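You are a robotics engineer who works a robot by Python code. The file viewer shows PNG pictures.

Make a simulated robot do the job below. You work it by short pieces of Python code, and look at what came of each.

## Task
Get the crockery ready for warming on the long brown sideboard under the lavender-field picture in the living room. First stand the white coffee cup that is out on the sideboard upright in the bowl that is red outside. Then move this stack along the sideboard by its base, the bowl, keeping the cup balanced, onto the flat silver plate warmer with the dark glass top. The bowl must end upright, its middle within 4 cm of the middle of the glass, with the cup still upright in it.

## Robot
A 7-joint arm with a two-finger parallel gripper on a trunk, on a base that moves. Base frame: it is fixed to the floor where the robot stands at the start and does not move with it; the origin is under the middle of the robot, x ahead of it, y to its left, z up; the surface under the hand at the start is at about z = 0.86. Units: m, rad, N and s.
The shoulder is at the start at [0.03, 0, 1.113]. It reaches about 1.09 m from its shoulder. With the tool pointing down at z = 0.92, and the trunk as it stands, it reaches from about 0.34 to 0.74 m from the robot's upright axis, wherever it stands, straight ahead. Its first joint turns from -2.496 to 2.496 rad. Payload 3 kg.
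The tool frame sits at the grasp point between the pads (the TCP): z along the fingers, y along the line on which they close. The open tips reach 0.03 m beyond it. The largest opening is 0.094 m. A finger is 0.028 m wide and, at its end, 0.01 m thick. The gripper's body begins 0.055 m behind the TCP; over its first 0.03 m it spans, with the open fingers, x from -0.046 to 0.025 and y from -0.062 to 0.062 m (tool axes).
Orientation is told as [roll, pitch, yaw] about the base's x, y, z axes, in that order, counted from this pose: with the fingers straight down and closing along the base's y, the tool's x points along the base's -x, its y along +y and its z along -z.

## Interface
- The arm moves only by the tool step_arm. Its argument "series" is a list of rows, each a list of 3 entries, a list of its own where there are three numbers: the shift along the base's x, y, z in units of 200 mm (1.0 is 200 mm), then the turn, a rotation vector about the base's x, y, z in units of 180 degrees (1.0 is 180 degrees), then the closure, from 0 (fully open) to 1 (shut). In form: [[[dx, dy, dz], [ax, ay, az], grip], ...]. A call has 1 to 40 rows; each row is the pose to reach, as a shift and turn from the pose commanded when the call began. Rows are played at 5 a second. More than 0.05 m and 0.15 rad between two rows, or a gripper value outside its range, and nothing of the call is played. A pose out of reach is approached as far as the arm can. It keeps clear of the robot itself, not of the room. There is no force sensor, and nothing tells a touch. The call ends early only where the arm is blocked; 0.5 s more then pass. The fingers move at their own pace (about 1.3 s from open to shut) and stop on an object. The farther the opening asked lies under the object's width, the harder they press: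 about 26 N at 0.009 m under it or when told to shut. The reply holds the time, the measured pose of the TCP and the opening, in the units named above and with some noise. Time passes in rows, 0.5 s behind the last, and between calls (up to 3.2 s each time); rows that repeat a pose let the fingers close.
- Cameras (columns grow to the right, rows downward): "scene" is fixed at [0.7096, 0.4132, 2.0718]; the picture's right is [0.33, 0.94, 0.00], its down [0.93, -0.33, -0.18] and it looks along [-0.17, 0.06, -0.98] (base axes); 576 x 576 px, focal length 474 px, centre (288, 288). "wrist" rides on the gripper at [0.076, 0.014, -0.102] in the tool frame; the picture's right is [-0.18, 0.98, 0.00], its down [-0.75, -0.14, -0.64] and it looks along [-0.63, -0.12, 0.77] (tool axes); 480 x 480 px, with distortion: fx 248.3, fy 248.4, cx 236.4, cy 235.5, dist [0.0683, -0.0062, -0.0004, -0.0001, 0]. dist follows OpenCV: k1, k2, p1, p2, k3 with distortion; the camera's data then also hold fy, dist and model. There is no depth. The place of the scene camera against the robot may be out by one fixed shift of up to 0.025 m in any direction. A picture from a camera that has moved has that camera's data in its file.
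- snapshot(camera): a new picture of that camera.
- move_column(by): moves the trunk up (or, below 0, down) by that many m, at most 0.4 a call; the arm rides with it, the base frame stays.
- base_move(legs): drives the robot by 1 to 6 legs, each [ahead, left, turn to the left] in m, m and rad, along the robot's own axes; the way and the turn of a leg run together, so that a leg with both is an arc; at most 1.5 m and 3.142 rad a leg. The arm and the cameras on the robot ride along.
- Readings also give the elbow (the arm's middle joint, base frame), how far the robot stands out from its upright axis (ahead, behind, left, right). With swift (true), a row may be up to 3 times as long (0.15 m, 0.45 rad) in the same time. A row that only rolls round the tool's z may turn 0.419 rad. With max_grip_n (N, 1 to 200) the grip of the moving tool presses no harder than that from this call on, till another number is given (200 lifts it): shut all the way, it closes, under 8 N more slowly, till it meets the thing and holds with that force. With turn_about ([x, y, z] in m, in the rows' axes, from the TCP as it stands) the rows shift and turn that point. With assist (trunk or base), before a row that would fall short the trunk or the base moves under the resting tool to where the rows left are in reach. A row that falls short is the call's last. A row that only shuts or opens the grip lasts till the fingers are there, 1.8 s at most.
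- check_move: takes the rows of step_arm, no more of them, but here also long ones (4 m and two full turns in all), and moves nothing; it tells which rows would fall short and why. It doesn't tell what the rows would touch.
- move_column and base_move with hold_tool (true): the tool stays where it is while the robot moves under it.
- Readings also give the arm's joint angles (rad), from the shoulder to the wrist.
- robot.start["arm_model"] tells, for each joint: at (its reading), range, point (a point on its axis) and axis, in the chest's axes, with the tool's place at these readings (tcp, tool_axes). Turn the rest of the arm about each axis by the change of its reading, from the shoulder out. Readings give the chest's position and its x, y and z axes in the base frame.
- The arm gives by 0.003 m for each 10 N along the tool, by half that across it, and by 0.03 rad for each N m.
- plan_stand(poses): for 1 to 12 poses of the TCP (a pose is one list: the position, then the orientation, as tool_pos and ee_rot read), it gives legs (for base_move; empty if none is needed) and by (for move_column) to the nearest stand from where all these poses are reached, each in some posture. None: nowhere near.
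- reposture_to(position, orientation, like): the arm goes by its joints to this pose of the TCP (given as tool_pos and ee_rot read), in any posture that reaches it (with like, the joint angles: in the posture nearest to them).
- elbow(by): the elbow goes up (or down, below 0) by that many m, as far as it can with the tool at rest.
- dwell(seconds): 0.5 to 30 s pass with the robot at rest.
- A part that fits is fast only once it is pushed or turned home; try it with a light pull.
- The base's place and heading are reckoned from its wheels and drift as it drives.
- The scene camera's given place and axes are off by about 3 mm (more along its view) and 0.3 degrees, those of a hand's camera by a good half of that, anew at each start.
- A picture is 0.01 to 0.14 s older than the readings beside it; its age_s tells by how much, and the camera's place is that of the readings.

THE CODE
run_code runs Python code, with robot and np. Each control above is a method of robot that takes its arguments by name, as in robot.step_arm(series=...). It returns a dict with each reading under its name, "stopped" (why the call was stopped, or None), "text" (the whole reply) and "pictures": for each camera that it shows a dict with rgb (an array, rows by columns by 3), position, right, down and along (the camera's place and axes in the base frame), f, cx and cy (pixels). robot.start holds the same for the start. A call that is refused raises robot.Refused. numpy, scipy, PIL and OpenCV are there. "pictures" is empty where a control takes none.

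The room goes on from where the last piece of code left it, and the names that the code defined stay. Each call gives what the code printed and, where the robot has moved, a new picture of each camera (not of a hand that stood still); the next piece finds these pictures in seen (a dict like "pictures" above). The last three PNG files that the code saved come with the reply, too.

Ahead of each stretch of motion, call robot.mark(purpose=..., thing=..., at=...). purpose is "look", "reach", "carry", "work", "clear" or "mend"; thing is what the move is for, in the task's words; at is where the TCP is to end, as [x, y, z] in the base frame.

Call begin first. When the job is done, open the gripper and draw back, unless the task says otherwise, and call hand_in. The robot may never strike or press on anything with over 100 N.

Request:
begin()

```text
The code runs in /workdir/runs/start0.
time_s: 0.0
tool_pos: [0.5197, -0.0583, 1.1987]
ee_rot: [0.001, 0.001, -0.001]
grip_width: 0.0937
joint angles: [-0.002, 0.152, 0.124, 0.398, -0.253, 0.365, 0.007]
elbow: [0.3312, -0.0592, 1.5714]
trunk travel left (down, up): [-0.205, 0.185]
robot x, y, heading: [0.0003, 0.0005, 0.0]
stands out: [0.571, 0.265, 0.245, 0.235]
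chest position: [0.0031, 0.0003, 1.198]
chest axes: [[1.0, 0.0, -0.0022], [0.0, 1.0, -0.0002], [0.0022, 0.0002, 1.0]]
at 0 s; pictures: scene, wrist
```

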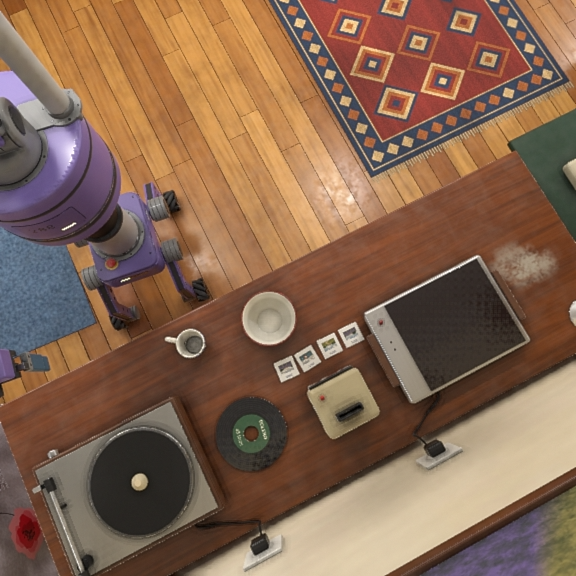

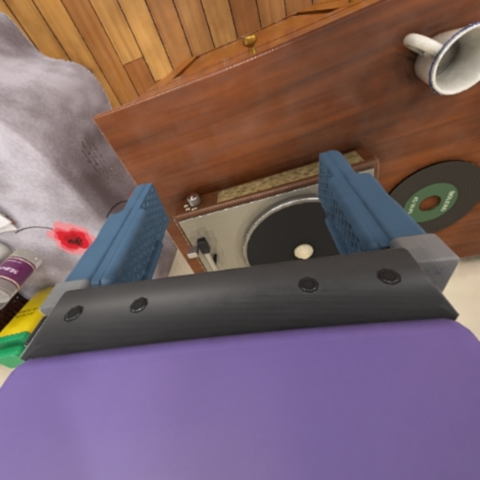

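```python
from PIL import Image
import cv2
S=robot.start
print({k:v for k,v in S.items() if k not in('pictures',)})
for c,p in S['pictures'].items():
    print(c,{k:v for k,v in p.items() if k!='rgb'})
def crop(rgb,box,s,name):
    im=Image.fromarray(rgb).crop(box); im=im.resize((im.width*s,im.height*s),Image.BICUBIC); im.save(name)
sc0=S['pictures']['scene']; w0=S['pictures']['wrist']
crop(sc0['rgb'],(150,270,310,380),7,'a.png')
crop(sc0['rgb'],(340,230,560,430),5,'b.png')
crop(w0['rgb'],(380,0,480,120),8,'c.png')
```

```text
{'stopped': None, 'text': 'time_s: 0.0\ntool_pos: [0.5197, -0.0583, 1.1987]\nee_rot: [0.001, 0.001, -0.001]\ngrip_width: 0.0937\njoint angles: [-0.002, 0.152, 0.124, 0.398, -0.253, 0.365, 0.007]\nelbow: [0.3312, -0.0592, 1.5714]\ntrunk travel left (down, up): [-0.205, 0.185]\nrobot x, y, heading: [0.0003, 0.0005, 0.0]\nstands out: [0.571, 0.265, 0.245, 0.235]\nchest position: [0.0031, 0.0003, 1.198]\nchest axes: [[1.0, 0.0, -0.0022], [0.0, 1.0, -0.0002], [0.0022, 0.0002, 1.0]]', 'time_s': 0.0, 'tool_pos': [0.5197, -0.0583, 1.1987], 'ee_rot': [0.001, 0.001, -0.001], 'grip_width': 0.0937, 'joint angles': [-0.002, 0.152, 0.124, 0.398, -0.253, 0.365, 0.007], 'elbow': [0.3312, -0.0592, 1.5714], 'trunk travel left (down, up)': [-0.205, 0.185], 'robot x, y, heading': [0.0003, 0.0005, 0.0], 'stands out': [0.571, 0.265, 0.245, 0.235], 'chest position': [0.0031, 0.0003, 1.198], 'chest axes': [[1.0, 0.0, -0.0022], [0.0, 1.0, -0.0002], [0.0022, 0.0002, 1.0]], 'arm_model': {'at': [-0.00087, 0.15132, 0.12479, 0.39846, -0.25237, 0.3646, 0.00733], 'range': [[-2.46091, 2.46091], [-0.41888, 0.64577], [-0.62832, 0.62832], [-0.29671, 0.64577], [-2.86234, 2.86234], [-0.68068, 0.68068], [-3.00197, 3.00197]], 'point': [[0.0276, -0.0002, -0.0841], [0.0577, -0.0002, 0.1335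], [0.117, -0.0086, 0.2557], [0.328, -0.0588, 0.3727], [0.3886, -0.0583, 0.3416], [0.5129, -0.0574, 0.1994], [0.5131, -0.0574, 0.1394]], 'axis': [[0.0022, 0.0002, -1.0], [-0.0028, 3.0, 0.0005], [1.7993, 0.0018, -0.8733], [0.4276, 3.8764, 0.8892], [0.8897, 0.0066, -0.4566], [-0.022, 2.9999, 0.0005], [0.003, 0.0002, -1.0]], 'slides': [False, False, False, False, False, False, False], 'tcp': [0.5135, -0.0573, 0.0044], 'tool_axes': [[-1.0, 0.0, -0.003], [0.0, 1.0, 0.0002], [0.003, 0.0002, -1.0]]}}
scene {'position': array([0.7096, 0.4132, 2.0718]), 'right': array([0.3345, 0.9424, 0.    ]), 'down': array([ 0.9262, -0.3288, -0.1845]), 'along': array([-0.1738,  0.0617, -0.9828]), 'f': 474.3, 'cx': 288.0, 'cy': 288.0, 'age_s': 0.074}
wrist {'position': array([ 0.4426, -0.0423,  1.3025]), 'right': array([ 0.1844,  0.9828, -0.0012]), 'down': array([ 0.7554, -0.1411,  0.6398]), 'along': array([ 0.6287, -0.1189, -0.7685]), 'f': 248.3, 'cx': 236.4, 'cy': 235.5, 'fy': 248.4, 'dist': array([ 0.0683, -0.0062, -0.0004, -0.0001,  0.    ]), 'model': 'radial', 'age_s': 0.035}
at 0 s; pictures: a.png, b.png, c.png
```

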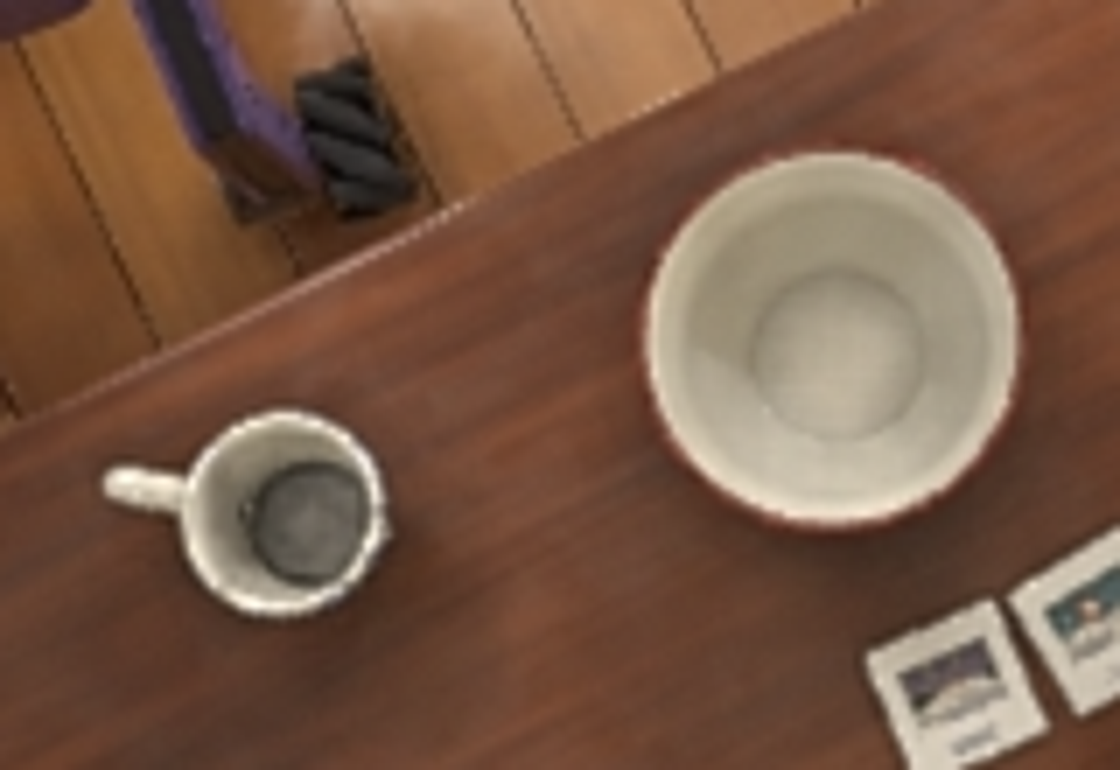

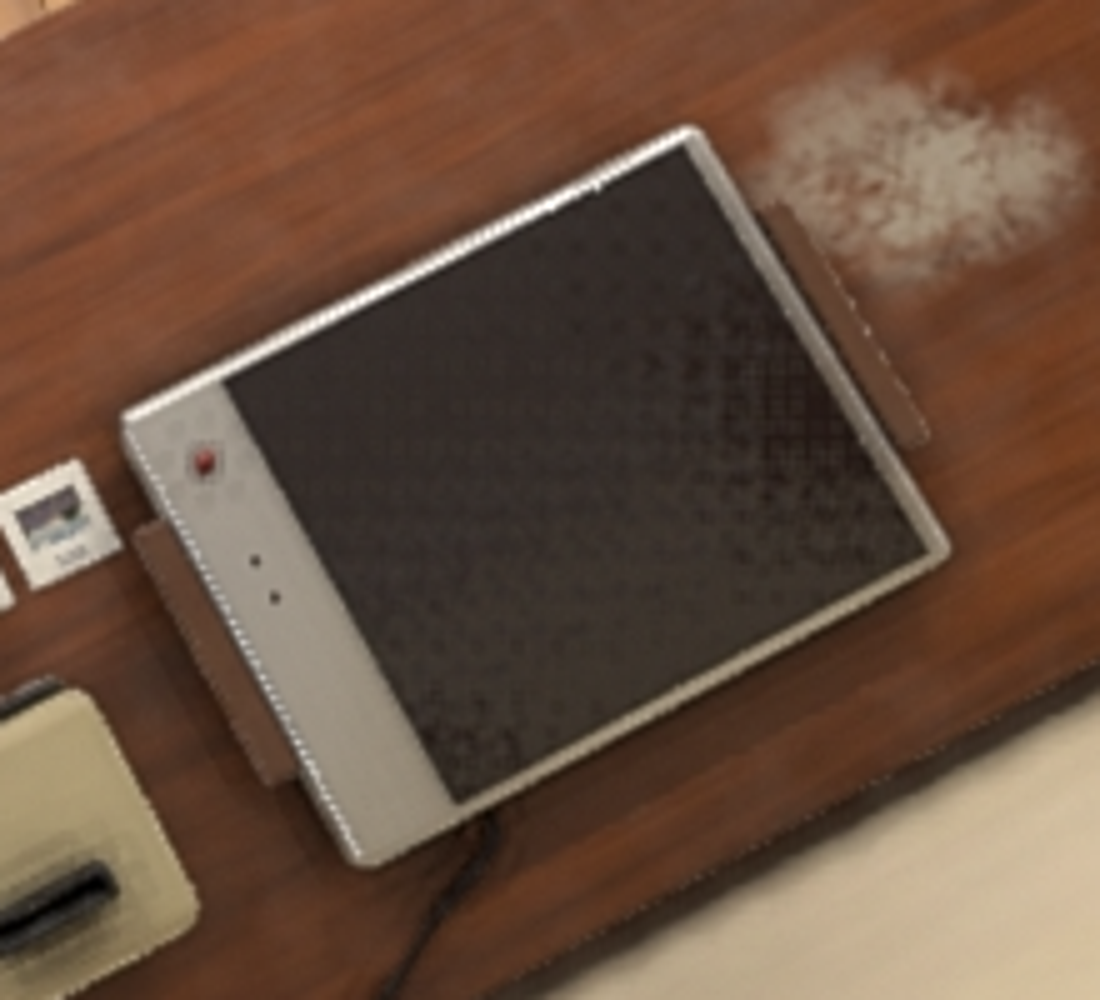

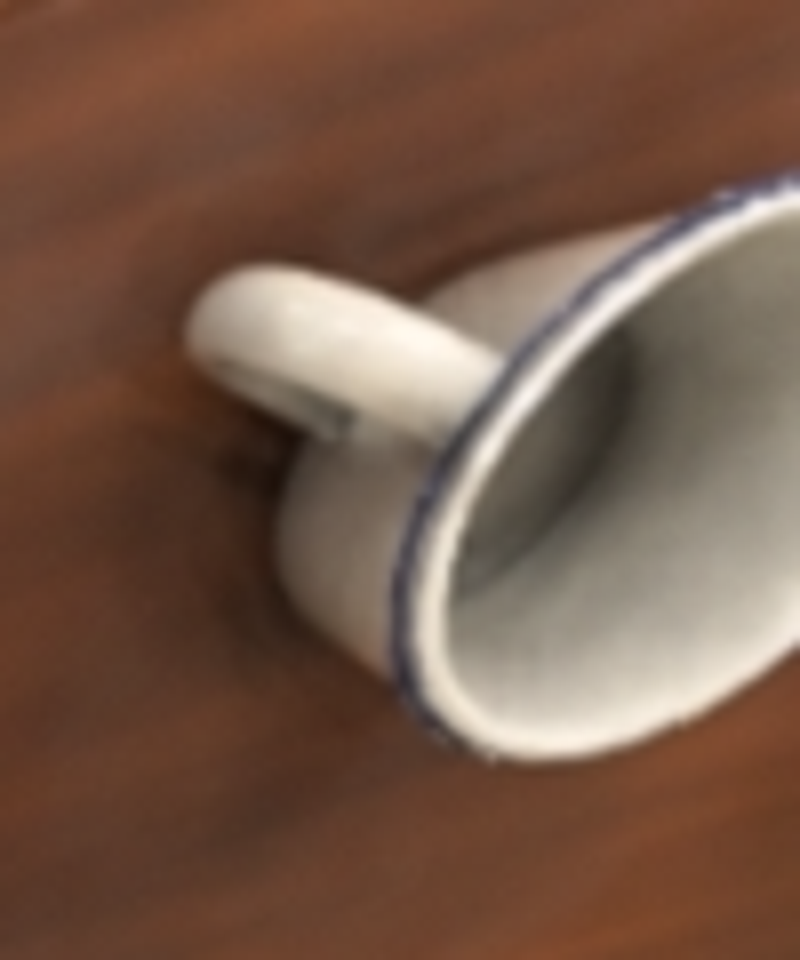

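```python
def ray(p,uv):
    uv=np.array(uv,float).reshape(-1,2)
    if 'dist' in p:
        K=np.array([[p['f'],0,p['cx']],[0,p['fy'],p['cy']],[0,0,1]])
        n=cv2.undistortPoints(uv.reshape(-1,1,2),K,np.array(p['dist'])).reshape(-1,2)
    else:
        n=(uv-[p['cx'],p['cy']])/p['f']
    return n[:,:1]*p['right']+n[:,1:]*p['down']+p['along']
def onz(p,uv,z):
    d=ray(p,uv); t=(z-p['position'][2])/d[:,2]
    return p['position']+d*t[:,None]
def proj(p,X):
    X=np.array(X,float).reshape(-1,3)-p['position']
    z=X@p['along']; x=X@p['right']/z; y=X@p['down']/z
    if 'dist' in p:
        k1,k2,p1,p2,k3=p['dist']; r2=x*x+y*y; k=1+k1*r2+k2*r2**2+k3*r2**3
        x,y=x*k+2*p1*x*y+p2*(r2+2*x*x), y*k+p1*(r2+2*y*y)+2*p2*x*y
    return np.c_[p['cx']+p['f']*x,p['cy']+p.get('fy',p['f'])*y]
def tri(ps,uvs):
    A=np.zeros((3,3));b=np.zeros(3);ds=[]
    for p,uv in zip(ps,uvs):
        d=ray(p,uv)[0];d/=np.linalg.norm(d);M=np.eye(3)-np.outer(d,d);A+=M;b+=M@p['position'];ds.append((M,p['position']))
    X=np.linalg.solve(A,b)
    return X,[np.linalg.norm(M@(X-c)) for M,c in ds]
np.set_printoptions(precision=4,suppress=True)
print('cup',onz(sc0,[(150+283/7,270+513/7)],0.94),'bowl',onz(sc0,[(150+832/7,270+338/7)],0.93))
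g=np.array([(225,382),(684,146),(926,550),(457,804)])/5+[340,230]
G=onz(sc0,g-0.5,0.90);print(G,G.mean(0))
print('record centre',tri([sc0,w0],[(251,433),(430,202)]))
print('spindle',tri([sc0,w0],[(139.5,481.5),(303.5,251.5)]))
print('handle',tri([sc0,w0],[(165,339),(404,41)]))
print('edge',onz(sc0,[(0,405),(515,152),(130,576),(576,357)],0.86), onz(w0,[(95,117),(380,0)],0.86))
crop(sc0['rgb'],(0,0,576,576),2,'a.png')
crop(w0['rgb'],(0,0,480,480),2,'b.png')
crop(sc0['rgb'],(496,230,576,370),7,'c.png')
```

```text
cup [[0.5579 0.2211 0.94  ]] bowl [[0.5625 0.4163 0.93  ]]
[[0.6258 0.6986 0.9   ]
 [0.5911 0.9635 0.9   ]
 [0.8191 0.9931 0.9   ]
 [0.8548 0.728  0.9   ]] [0.7227 0.8458 0.9   ]
record centre (array([0.8004, 0.2873, 0.8561]), [np.float64(0.008485069620477473), np.float64(0.00848506962047745)])
spindle (array([0.8138, 0.0229, 0.9347]), [np.float64(0.004951109465491706), np.float64(0.004951109465491688)])
handle (array([0.5124, 0.1587, 0.8876]), [np.float64(0.007649101439900363), np.float64(0.0076491014399002084)])
edge [[ 0.5347 -0.284   0.86  ]
 [ 0.3456  1.2042  0.86  ]
 [ 1.0164 -0.087   0.86  ]
 [ 0.9065  1.1167  0.86  ]] [[ 0.517  -0.29    0.86  ]
 [ 0.4618  0.1361  0.86  ]]
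at 0 s; pictures: a.png, b.png, c.png
```

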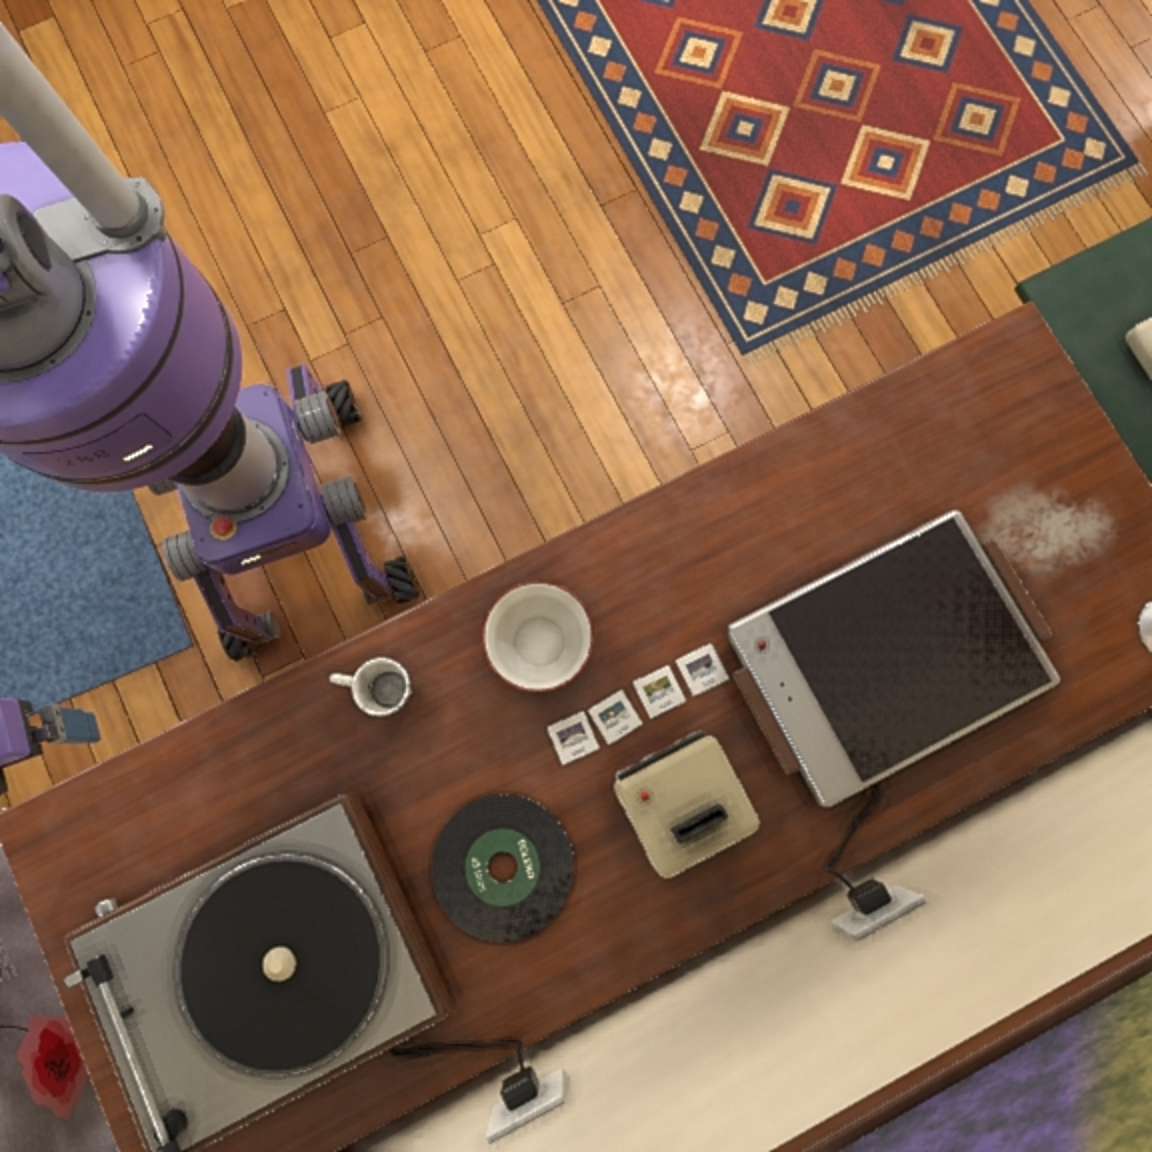

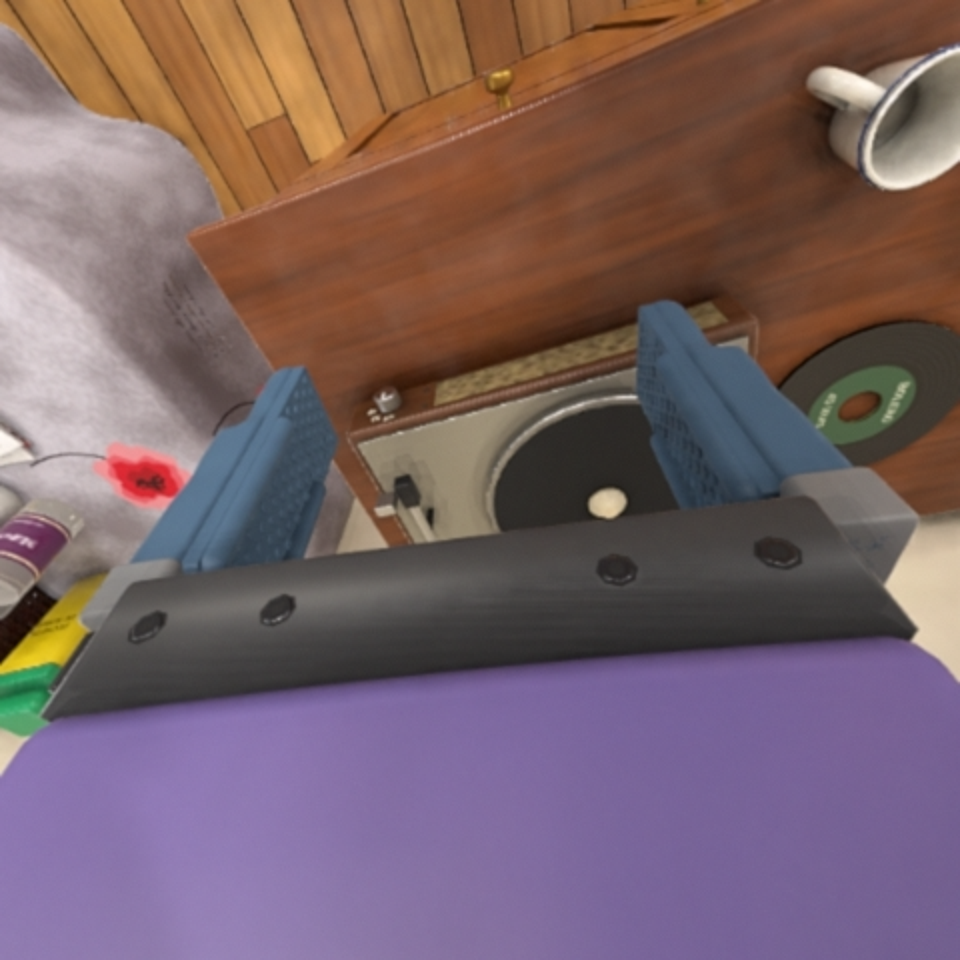

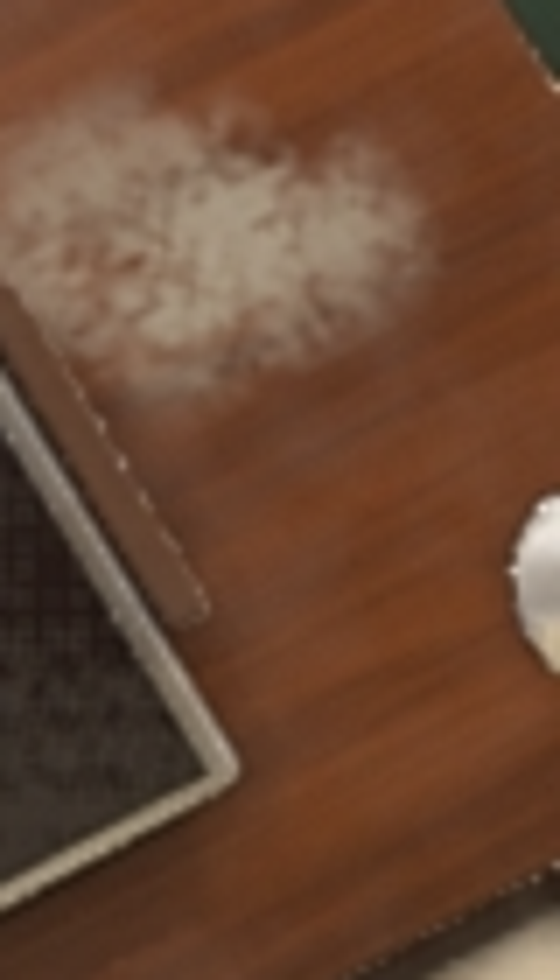

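```python
print('wheels',onz(sc0,[(208,297),(118,329),(178,203),(197,302)],0.04))
poses=[[0.54,0.22,0.93,0,0,1.05],[0.545,0.41,1.03,0,0,1.05],[0.545,0.41,0.94,0,0,1.05],[0.545,0.35,0.92,0,0,0],[0.705,0.78,0.96,0,0,0],[0.705,0.78,1.08,0,0,0]]
r=robot.plan_stand(poses=poses);print(r['text'])
poses=[[0.54,0.22,0.93,0,0,1.05],[0.545,0.41,1.03,0,0,1.05],[0.545,0.41,0.94,0,0,1.05],[0.485,0.41,0.92,0,0,1.57],[0.645,0.84,0.96,0,0,1.57],[0.645,0.84,1.08,0,0,1.57]]
r=robot.plan_stand(poses=poses);print(r['text'])
def avg(cam,n=6):
    ps=[robot.snapshot(camera=cam)['pictures'][cam] for i in range(n)]
    p=dict(ps[0]); p['rgb']=np.mean([q['rgb'].astype(float) for q in ps],0).round().astype(np.uint8)
    for k in('position','right','down','along'): p[k]=np.mean([q[k] for q in ps],0)
    print(cam,'pos sd',np.std([q['position'] for q in ps],0))
    return p
sc0=avg('scene');w0=avg('wrist')
crop(sc0['rgb'],(150,270,310,380),7,'a.png')
crop(sc0['rgb'],(0,330,100,500),6,'b.png')
```

```text
wheels [[ 0.2715  0.2     0.04  ]
 [ 0.275  -0.2063  0.04  ]
 [-0.1833  0.2037  0.04  ]
 [ 0.2765  0.1484  0.04  ]]
legs: [[0.15, 0.3, 0.0]]
by: 0.0
legs: [[0.15, 0.3, 0.0]]
by: 0.0
scene pos sd [0. 0. 0.]
wrist pos sd [0. 0. 0.]
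at 0 s; pictures: scene, wrist, a.png, b.png
```

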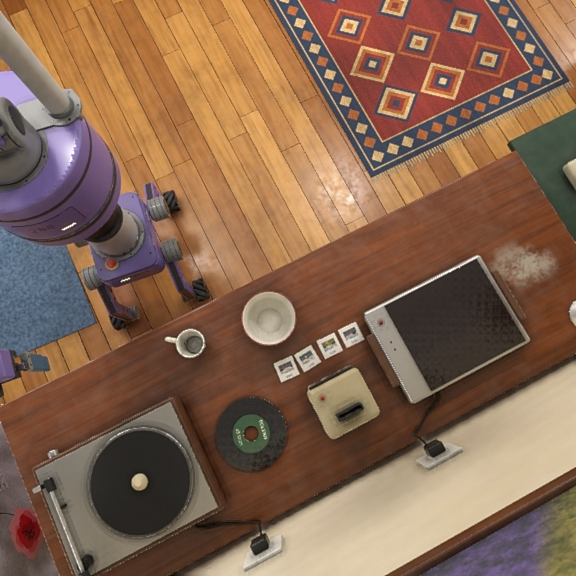

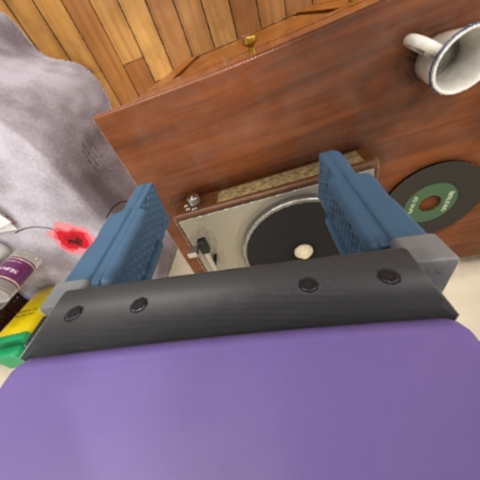

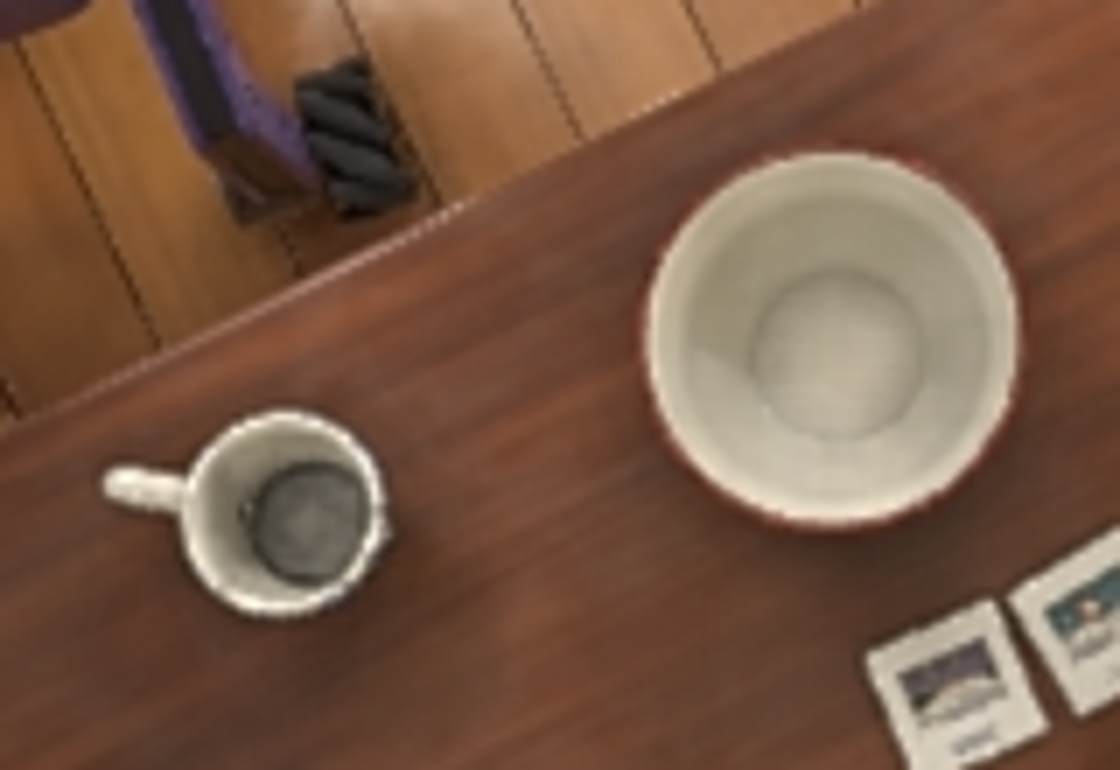

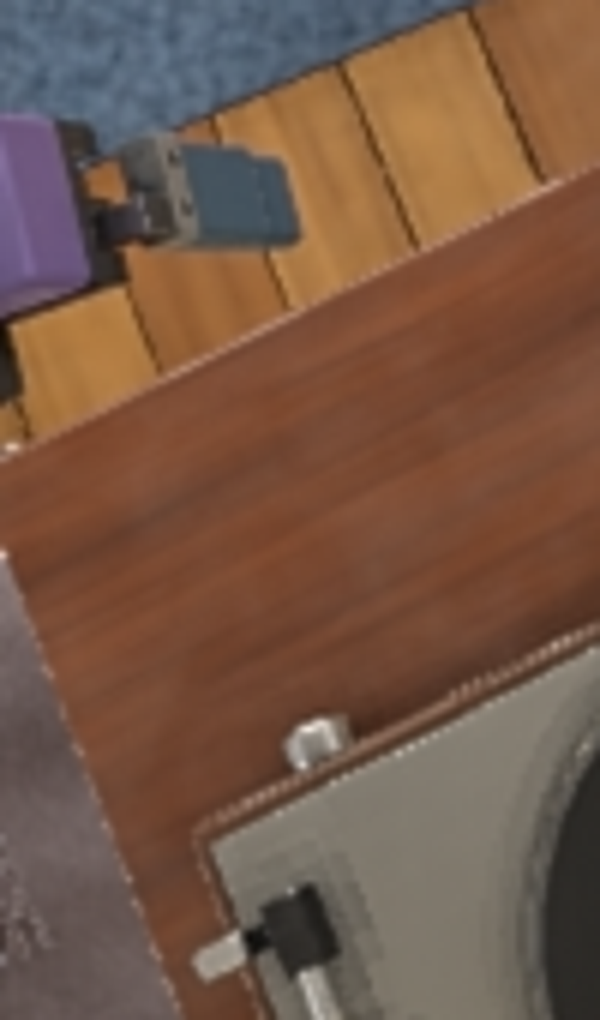

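```python
robot.mark(purpose="reach",thing="white coffee cup",at=[0.54,0.48,1.2])
r=robot.base_move(legs=[[0.02,0.54,0.0]])
print(r['text'])
```

```text
time_s: 3.3
tool_pos: [0.5373, 0.4816, 1.1988]
ee_rot: [0.002, 0.001, 0.001]
grip_width: 0.0937
joint angles: [0.003, 0.152, 0.127, 0.398, -0.255, 0.365, 0.003]
elbow: [0.3507, 0.4762, 1.5724]
trunk travel left (down, up): [-0.205, 0.185]
robot x, y, heading: [0.0219, 0.5385, -0.002]
stands out: [0.571, 0.27, 0.246, 0.241]
chest position: [0.0225, 0.5404, 1.198]
chest axes: [[1.0, 0.0019, -0.0021], [-0.0019, 1.0, -0.0004], [0.0021, 0.0004, 1.0]]
at 3 s; pictures: scene, wrist
```

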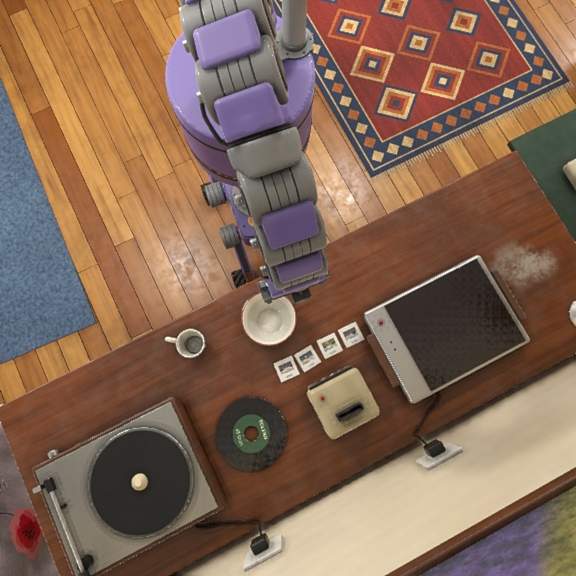

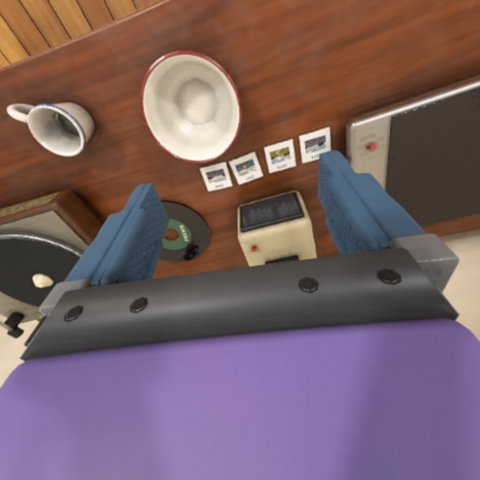

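```python
w1=avg('wrist',3); sc1=seen['scene']
crop(w1['rgb'],(0,80,110,170),10,'a.png')
crop(w1['rgb'],(130,40,260,200),7,'b.png')
crop(w1['rgb'],(250,60,480,260),5,'c.png')
```

```text
wrist pos sd [0. 0. 0.]
at 3 s; pictures: a.png, b.png, c.png
```

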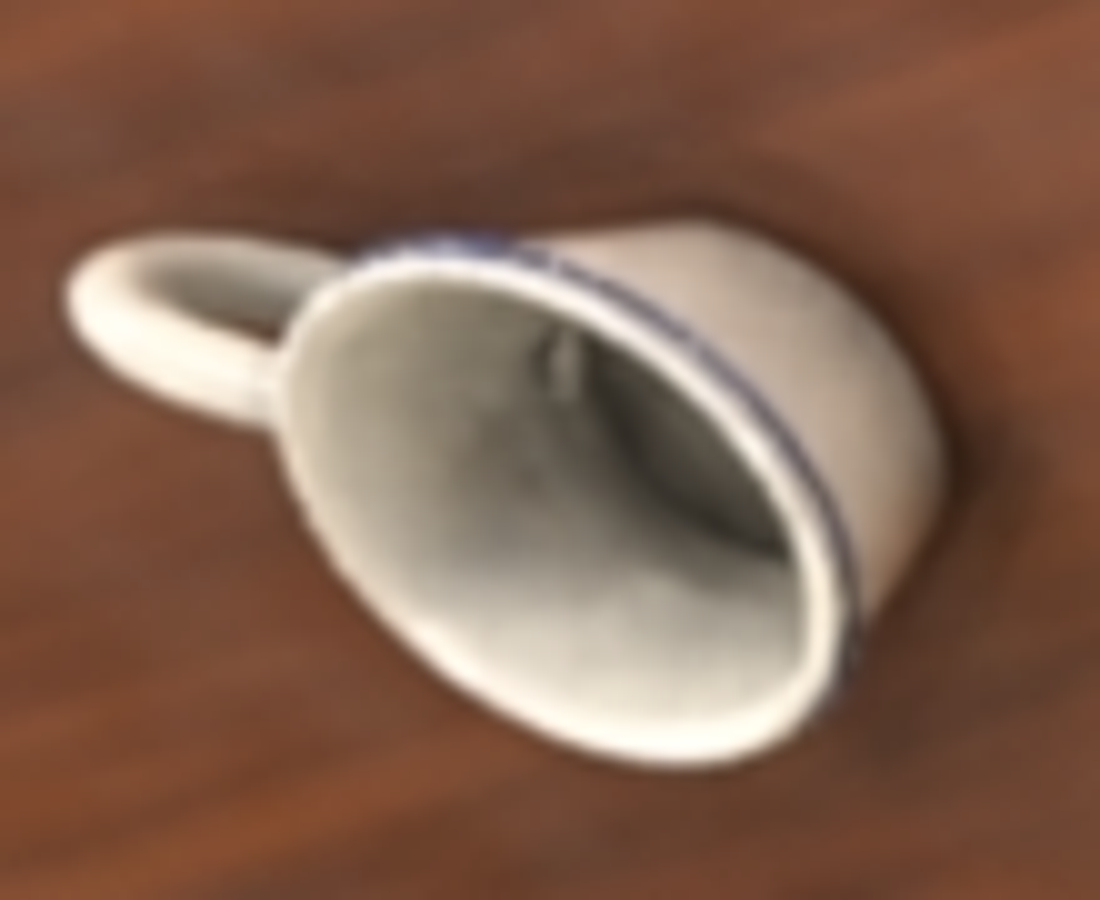

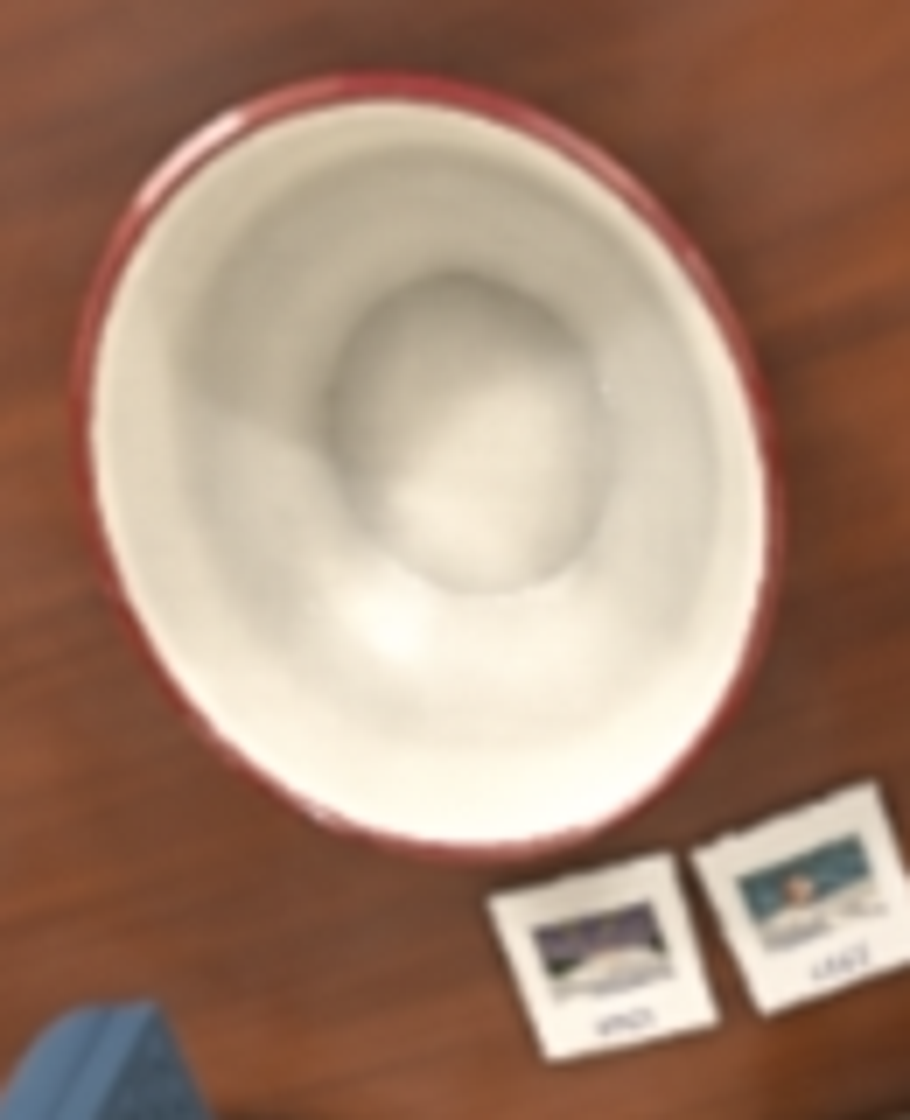

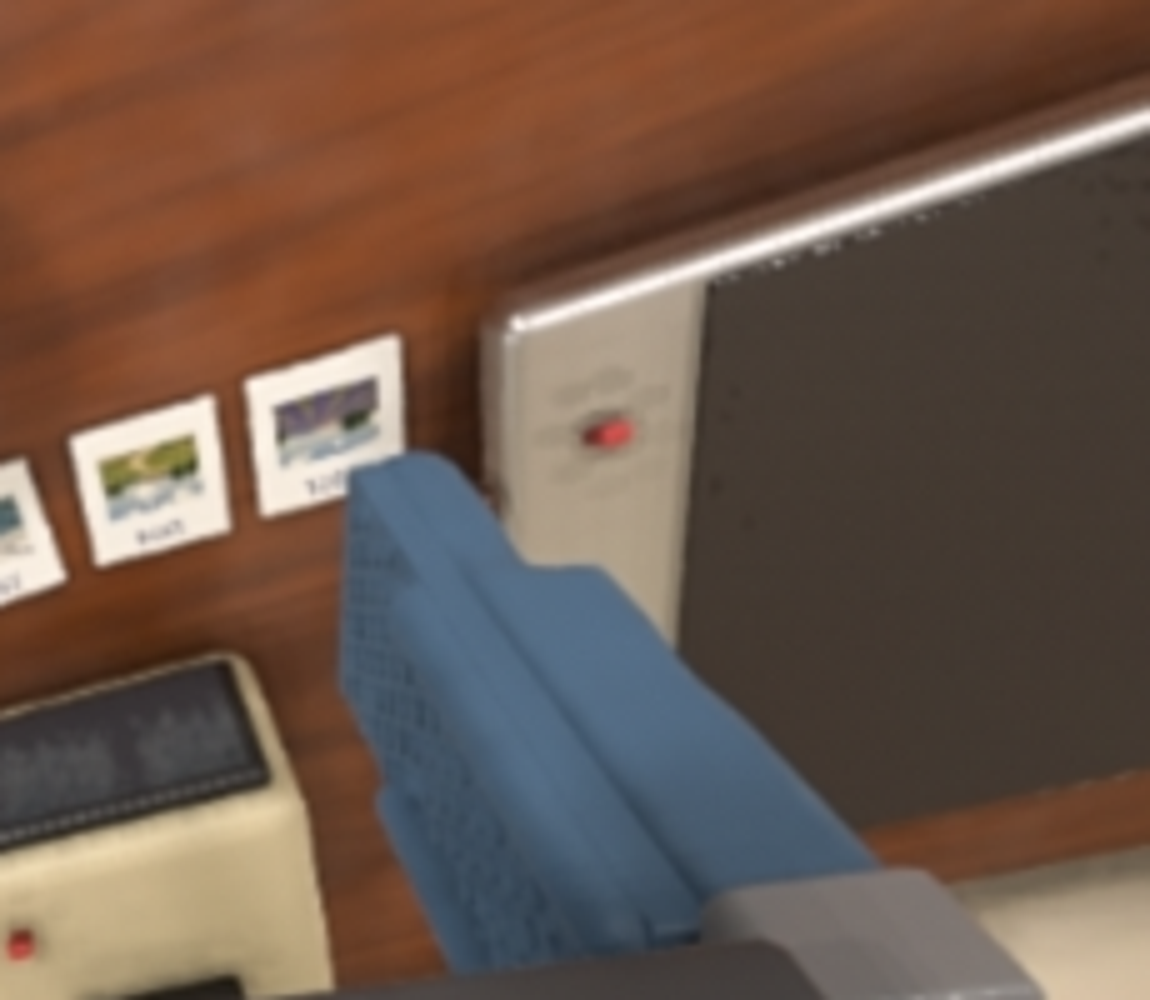

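```python
from scipy.optimize import least_squares
def P(pts,box,s): return np.array(pts,float)/s+np.array(box[:2])-0.5
def fitc(p,uv,z):
    X=onz(p,uv,z)[:,:2]
    A=np.c_[2*X,np.ones(len(X))];s=np.linalg.lstsq(A,(X**2).sum(1),rcond=None)[0]
    R=np.sqrt(s[2]+s[0]**2+s[1]**2)
    return np.array([s[0],s[1],R,np.std(np.linalg.norm(X-s[:2],axis=1))])
# middle of white rim top
cup1=P([(440,263),(560,295),(680,365),(780,470),(820,590),(800,690),(690,748),(560,715),(420,630),(320,510),(284,390),(330,300)],(0,80),10)
cup0=P([(780,215),(660,280),(560,365),(470,475),(432,600),(460,705),(560,745),(680,712),(780,645)],(380,0),8)
cups=P([(283,415),(380,510),(283,609),(186,510),(352,443),(351,580),(213,580),(214,443)],(150,270),7)
bow1=P([(390,99),(250,130),(140,235),(92,420),(115,570),(200,710),(330,812),(480,845),(620,812),(730,690),(768,520),(735,360),(650,220),(530,130)],(130,40),7)
bows=P([(832,151),(1018,335),(835,524),(648,340),(700,207),(965,207),(965,470),(702,472)],(150,270),7)
bot1=P([(455,270),(365,320),(328,420),(375,535),(490,595),(580,550),(610,450),(575,330)],(130,40),7)
bots=P([(836,270),(921,355),(838,440),(753,355)],(150,270),7)
mid1=P([(420,145),(270,200),(180,350),(215,550),(470,745),(680,640),(720,490),(680,320),(570,195)],(130,40),7)
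for z in(0.91,0.92,0.93,0.94,0.95):
    print(z,'cup',fitc(w0,cup0,z),fitc(w1,cup1,z),fitc(sc0,cups,z))
for z in(0.90,0.91,0.92,0.93,0.94):
    print(z,'bowl',fitc(w1,bow1,z),fitc(sc0,bows,z),fitc(w1,mid1,z-0.015))
for z in(0.86,0.87,0.88):
    print(z,'bot',fitc(w1,bot1,z),fitc(sc0,bots,z))
sl=P([(488,895),(672,852),(719,1022),(546,1060)],(130,40),7)
X=onz(w1,sl,0.86);print(X,np.linalg.norm(X-np.roll(X,1,0),axis=1))
print(onz(sc0,P([(866,655),(995,598),(1049,728)],(150,270),7),0.86))
print('spindle',tri([w0,w1],[(303,251.5),(41.5,280.5)]))
print('rec',onz(w0,[(429.5,202)],0.86),onz(w1,[(171,233.5)],0.86),onz(sc0,[(250.7,433)],0.86))
```

```text
0.91 cup [0.5398 0.2283 0.0329 0.0005] [0.5372 0.2096 0.0335 0.0005] [0.5516 0.2153 0.0338 0.0004]
0.92 cup [0.5374 0.2214 0.0321 0.0005] [0.5353 0.2168 0.0327 0.0005] [0.553  0.217  0.0335 0.0004]
0.93 cup [0.5349 0.2145 0.0313 0.0005] [0.5334 0.2241 0.0318 0.0005] [0.5544 0.2187 0.0332 0.0004]
0.94 cup [0.5324 0.2076 0.0304 0.0004] [0.5314 0.2313 0.031  0.0005] [0.5557 0.2204 0.0329 0.0004]
0.95 cup [0.5299 0.2007 0.0296 0.0004] [0.5295 0.2386 0.0301 0.0004] [0.5571 0.2221 0.0326 0.0004]
0.9 bowl [0.5494 0.4114 0.0701 0.0003] [0.5564 0.4161 0.0663 0.0004] [0.5449 0.4148 0.0571 0.0006]
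0.91 bowl [0.5472 0.4135 0.0683 0.0003] [0.5578 0.416  0.0657 0.0004] [0.5429 0.4167 0.0557 0.0005]
0.92 bowl [0.545  0.4155 0.0666 0.0003] [0.5591 0.416  0.0652 0.0004] [0.5409 0.4186 0.0543 0.0005]
0.93 bowl [0.5428 0.4176 0.0648 0.0003] [0.5604 0.416  0.0646 0.0004] [0.5389 0.4205 0.053  0.0005]
0.94 bowl [0.5407 0.4197 0.0631 0.0003] [0.5617 0.416  0.064  0.0004] [0.5369 0.4224 0.0516 0.0005]
0.86 bot [0.5435 0.4162 0.0317 0.0006] [0.5582 0.4154 0.0311 0.0003]
0.87 bot [0.5416 0.4179 0.031  0.0006] [0.5594 0.4154 0.0308 0.0003]
0.88 bot [0.5398 0.4197 0.0302 0.0005] [0.5607 0.4154 0.0306 0.0003]
[[0.6472 0.3891 0.86  ]
 [0.6445 0.4401 0.86  ]
 [0.6954 0.4427 0.86  ]
 [0.6983 0.3915 0.86  ]] [0.0511 0.0511 0.051  0.0513]
[[0.6645 0.3896 0.86  ]
 [0.6609 0.4403 0.86  ]
 [0.711  0.443  0.86  ]]
spindle (array([0.7937, 0.0226, 0.9512]), [np.float64(0.00031949714748202715), np.float64(0.00031949714748211205)])
rec [[0.7898 0.288  0.86  ]] [[0.7902 0.2811 0.86  ]] [[0.8064 0.2815 0.86  ]]
at 3 s; pictures: none, as the robot has not moved
```

```python
from scipy.spatial.transform import Rotation as Rot
C=np.array([0.5357,0.2192])
for z in (0.90,0.91,0.92):
    a=onz(w0,P([(190,320)],(380,0),8),z)[0];b=onz(w1,P([(68,295)],(0,80),10),z)[0];c=onz(sc0,P([(104,481)],(150,270),7),z)[0]+[-0.017,0.002,0]
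    print(z,[(np.round(np.linalg.norm(v[:2]-C),4),np.round(np.degrees(np.arctan2(*(v[:2]-C)[::-1])),1)) for v in(a,b,c)])
print(onz(sc0,P([(125,484),(182,495),(283,512)],(150,270),7),0.92))
R0=np.diag([-1.,1,-1])
cmd={'p':np.array(r['tool_pos']),'R':Rot.from_euler('xyz',r['ee_rot']),'g':0.0}
def rows_from(path):
    return [[list((p-cmd['p'])/0.2),list((R*cmd['R'].inv()).as_rotvec()/np.pi),float(g)] for p,R,g in path]
def ease(n): 
    t=np.arange(1,n+1)/n; return 0.5-0.5*np.cos(np.pi*t)
def line(p,R,g,n,start=None):
    p0,Ra,g0=start or (cmd['p'],cmd['R'],cmd['g'])
    rv=(R*Ra.inv()).as_rotvec()
    return [(p0+(np.array(p)-p0)*s,Rot.from_rotvec(rv*s)*Ra,g0+(g-g0)*s) for s in ease(n)]
def go(path,**k):
    r=robot.step_arm(series=rows_from(path),**k)
    cmd['p'],cmd['R'],cmd['g']=np.array(path[-1][0]),path[-1][1],path[-1][2]
    print(r['text']); print('stopped',r['stopped'],'err',np.array(r['tool_pos'])-cmd['p'])
    return r
def yawR(d): return Rot.from_euler('z',d,degrees=True)
path=line([0.536,0.219,1.0],yawR(60),0,13)
print(robot.check_move(series=rows_from(path))['text'])
test=[(np.array(p),R,0) for p,R in [([0.536,0.219,1.0],yawR(60)),([0.536,0.219,0.92],yawR(60)),([0.544,0.417,1.02],yawR(60)),([0.544,0.417,0.93],yawR(60)),([0.49,0.447,0.93],yawR(60)),([0.65,0.87,1.05],yawR(60)),([0.65,0.87,0.96],yawR(60))]]
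print(robot.check_move(series=rows_from(test))['text'])
```

```text
0.9 [(np.float64(0.0729), np.float64(-117.6)), (np.float64(0.0724), np.float64(-118.0)), (np.float64(0.0686), np.float64(-119.3))]
0.91 [(np.float64(0.0779), np.float64(-116.9)), (np.float64(0.0656), np.float64(-122.2)), (np.float64(0.0659), np.float64(-119.0))]
0.92 [(np.float64(0.083), np.float64(-116.3)), (np.float64(0.0592), np.float64(-127.4)), (np.float64(0.0632), np.float64(-118.7))]
[[0.5258 0.1683 0.92  ]
 [0.536  0.1858 0.92  ]
 [0.5533 0.217  0.92  ]]
every row is in reach
every row is in reach
at 3 s; pictures: scene, wrist
```

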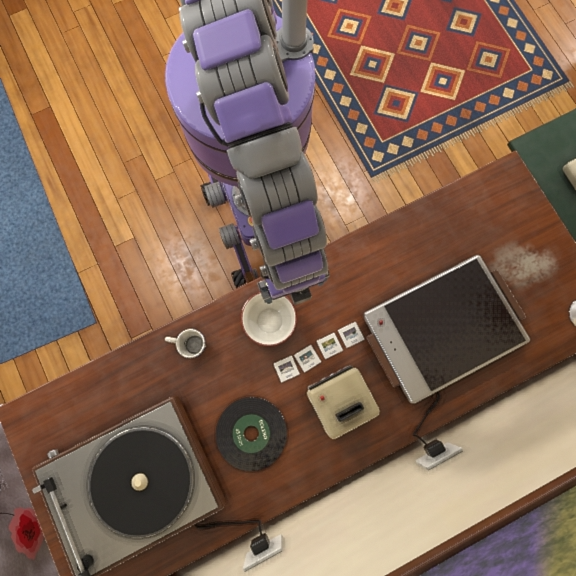

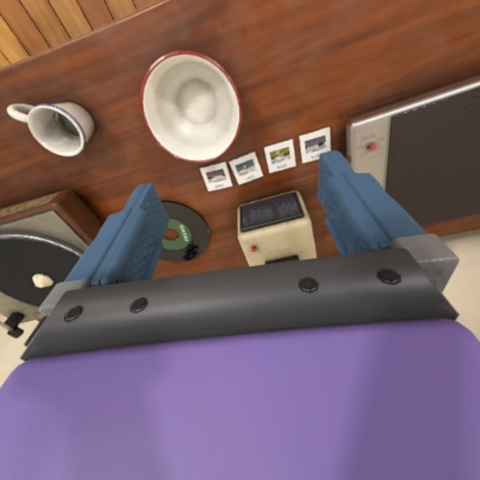

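```python
robot.mark(purpose="reach",thing="white coffee cup",at=[0.536,0.218,1.0])
r=go(line([0.536,0.218,1.0],yawR(61),0,13))
w2=avg('wrist',2)
crop(w2['rgb'],(130,20,350,300),4,'a.png')
```

```text
time_s: 6.9
tool_pos: [0.5359, 0.2179, 1.0006]
ee_rot: [-0.002, 0.004, 1.064]
grip_width: 0.0937
joint angles: [0.117, 0.321, 0.408, 0.288, -0.546, 0.311, -1.555]
elbow: [0.3888, 0.2978, 1.3936]
joints allow a turn about the tool's z of: [4.712, -1.396]
trunk travel left (down, up): [-0.205, 0.185]
robot x, y, heading: [0.0219, 0.539, -0.002]
stands out: [0.582, 0.271, 0.242, 0.407]
chest position: [0.0219, 0.5366, 1.1983]
chest axes: [[1.0, 0.0019, -0.0023], [-0.0019, 1.0, 0.0015], [0.0023, -0.0015, 1.0]]
stopped None err [-0.0001 -0.0001  0.0006]
wrist pos sd [0. 0. 0.]
at 7 s; pictures: scene, wrist, a.png
```

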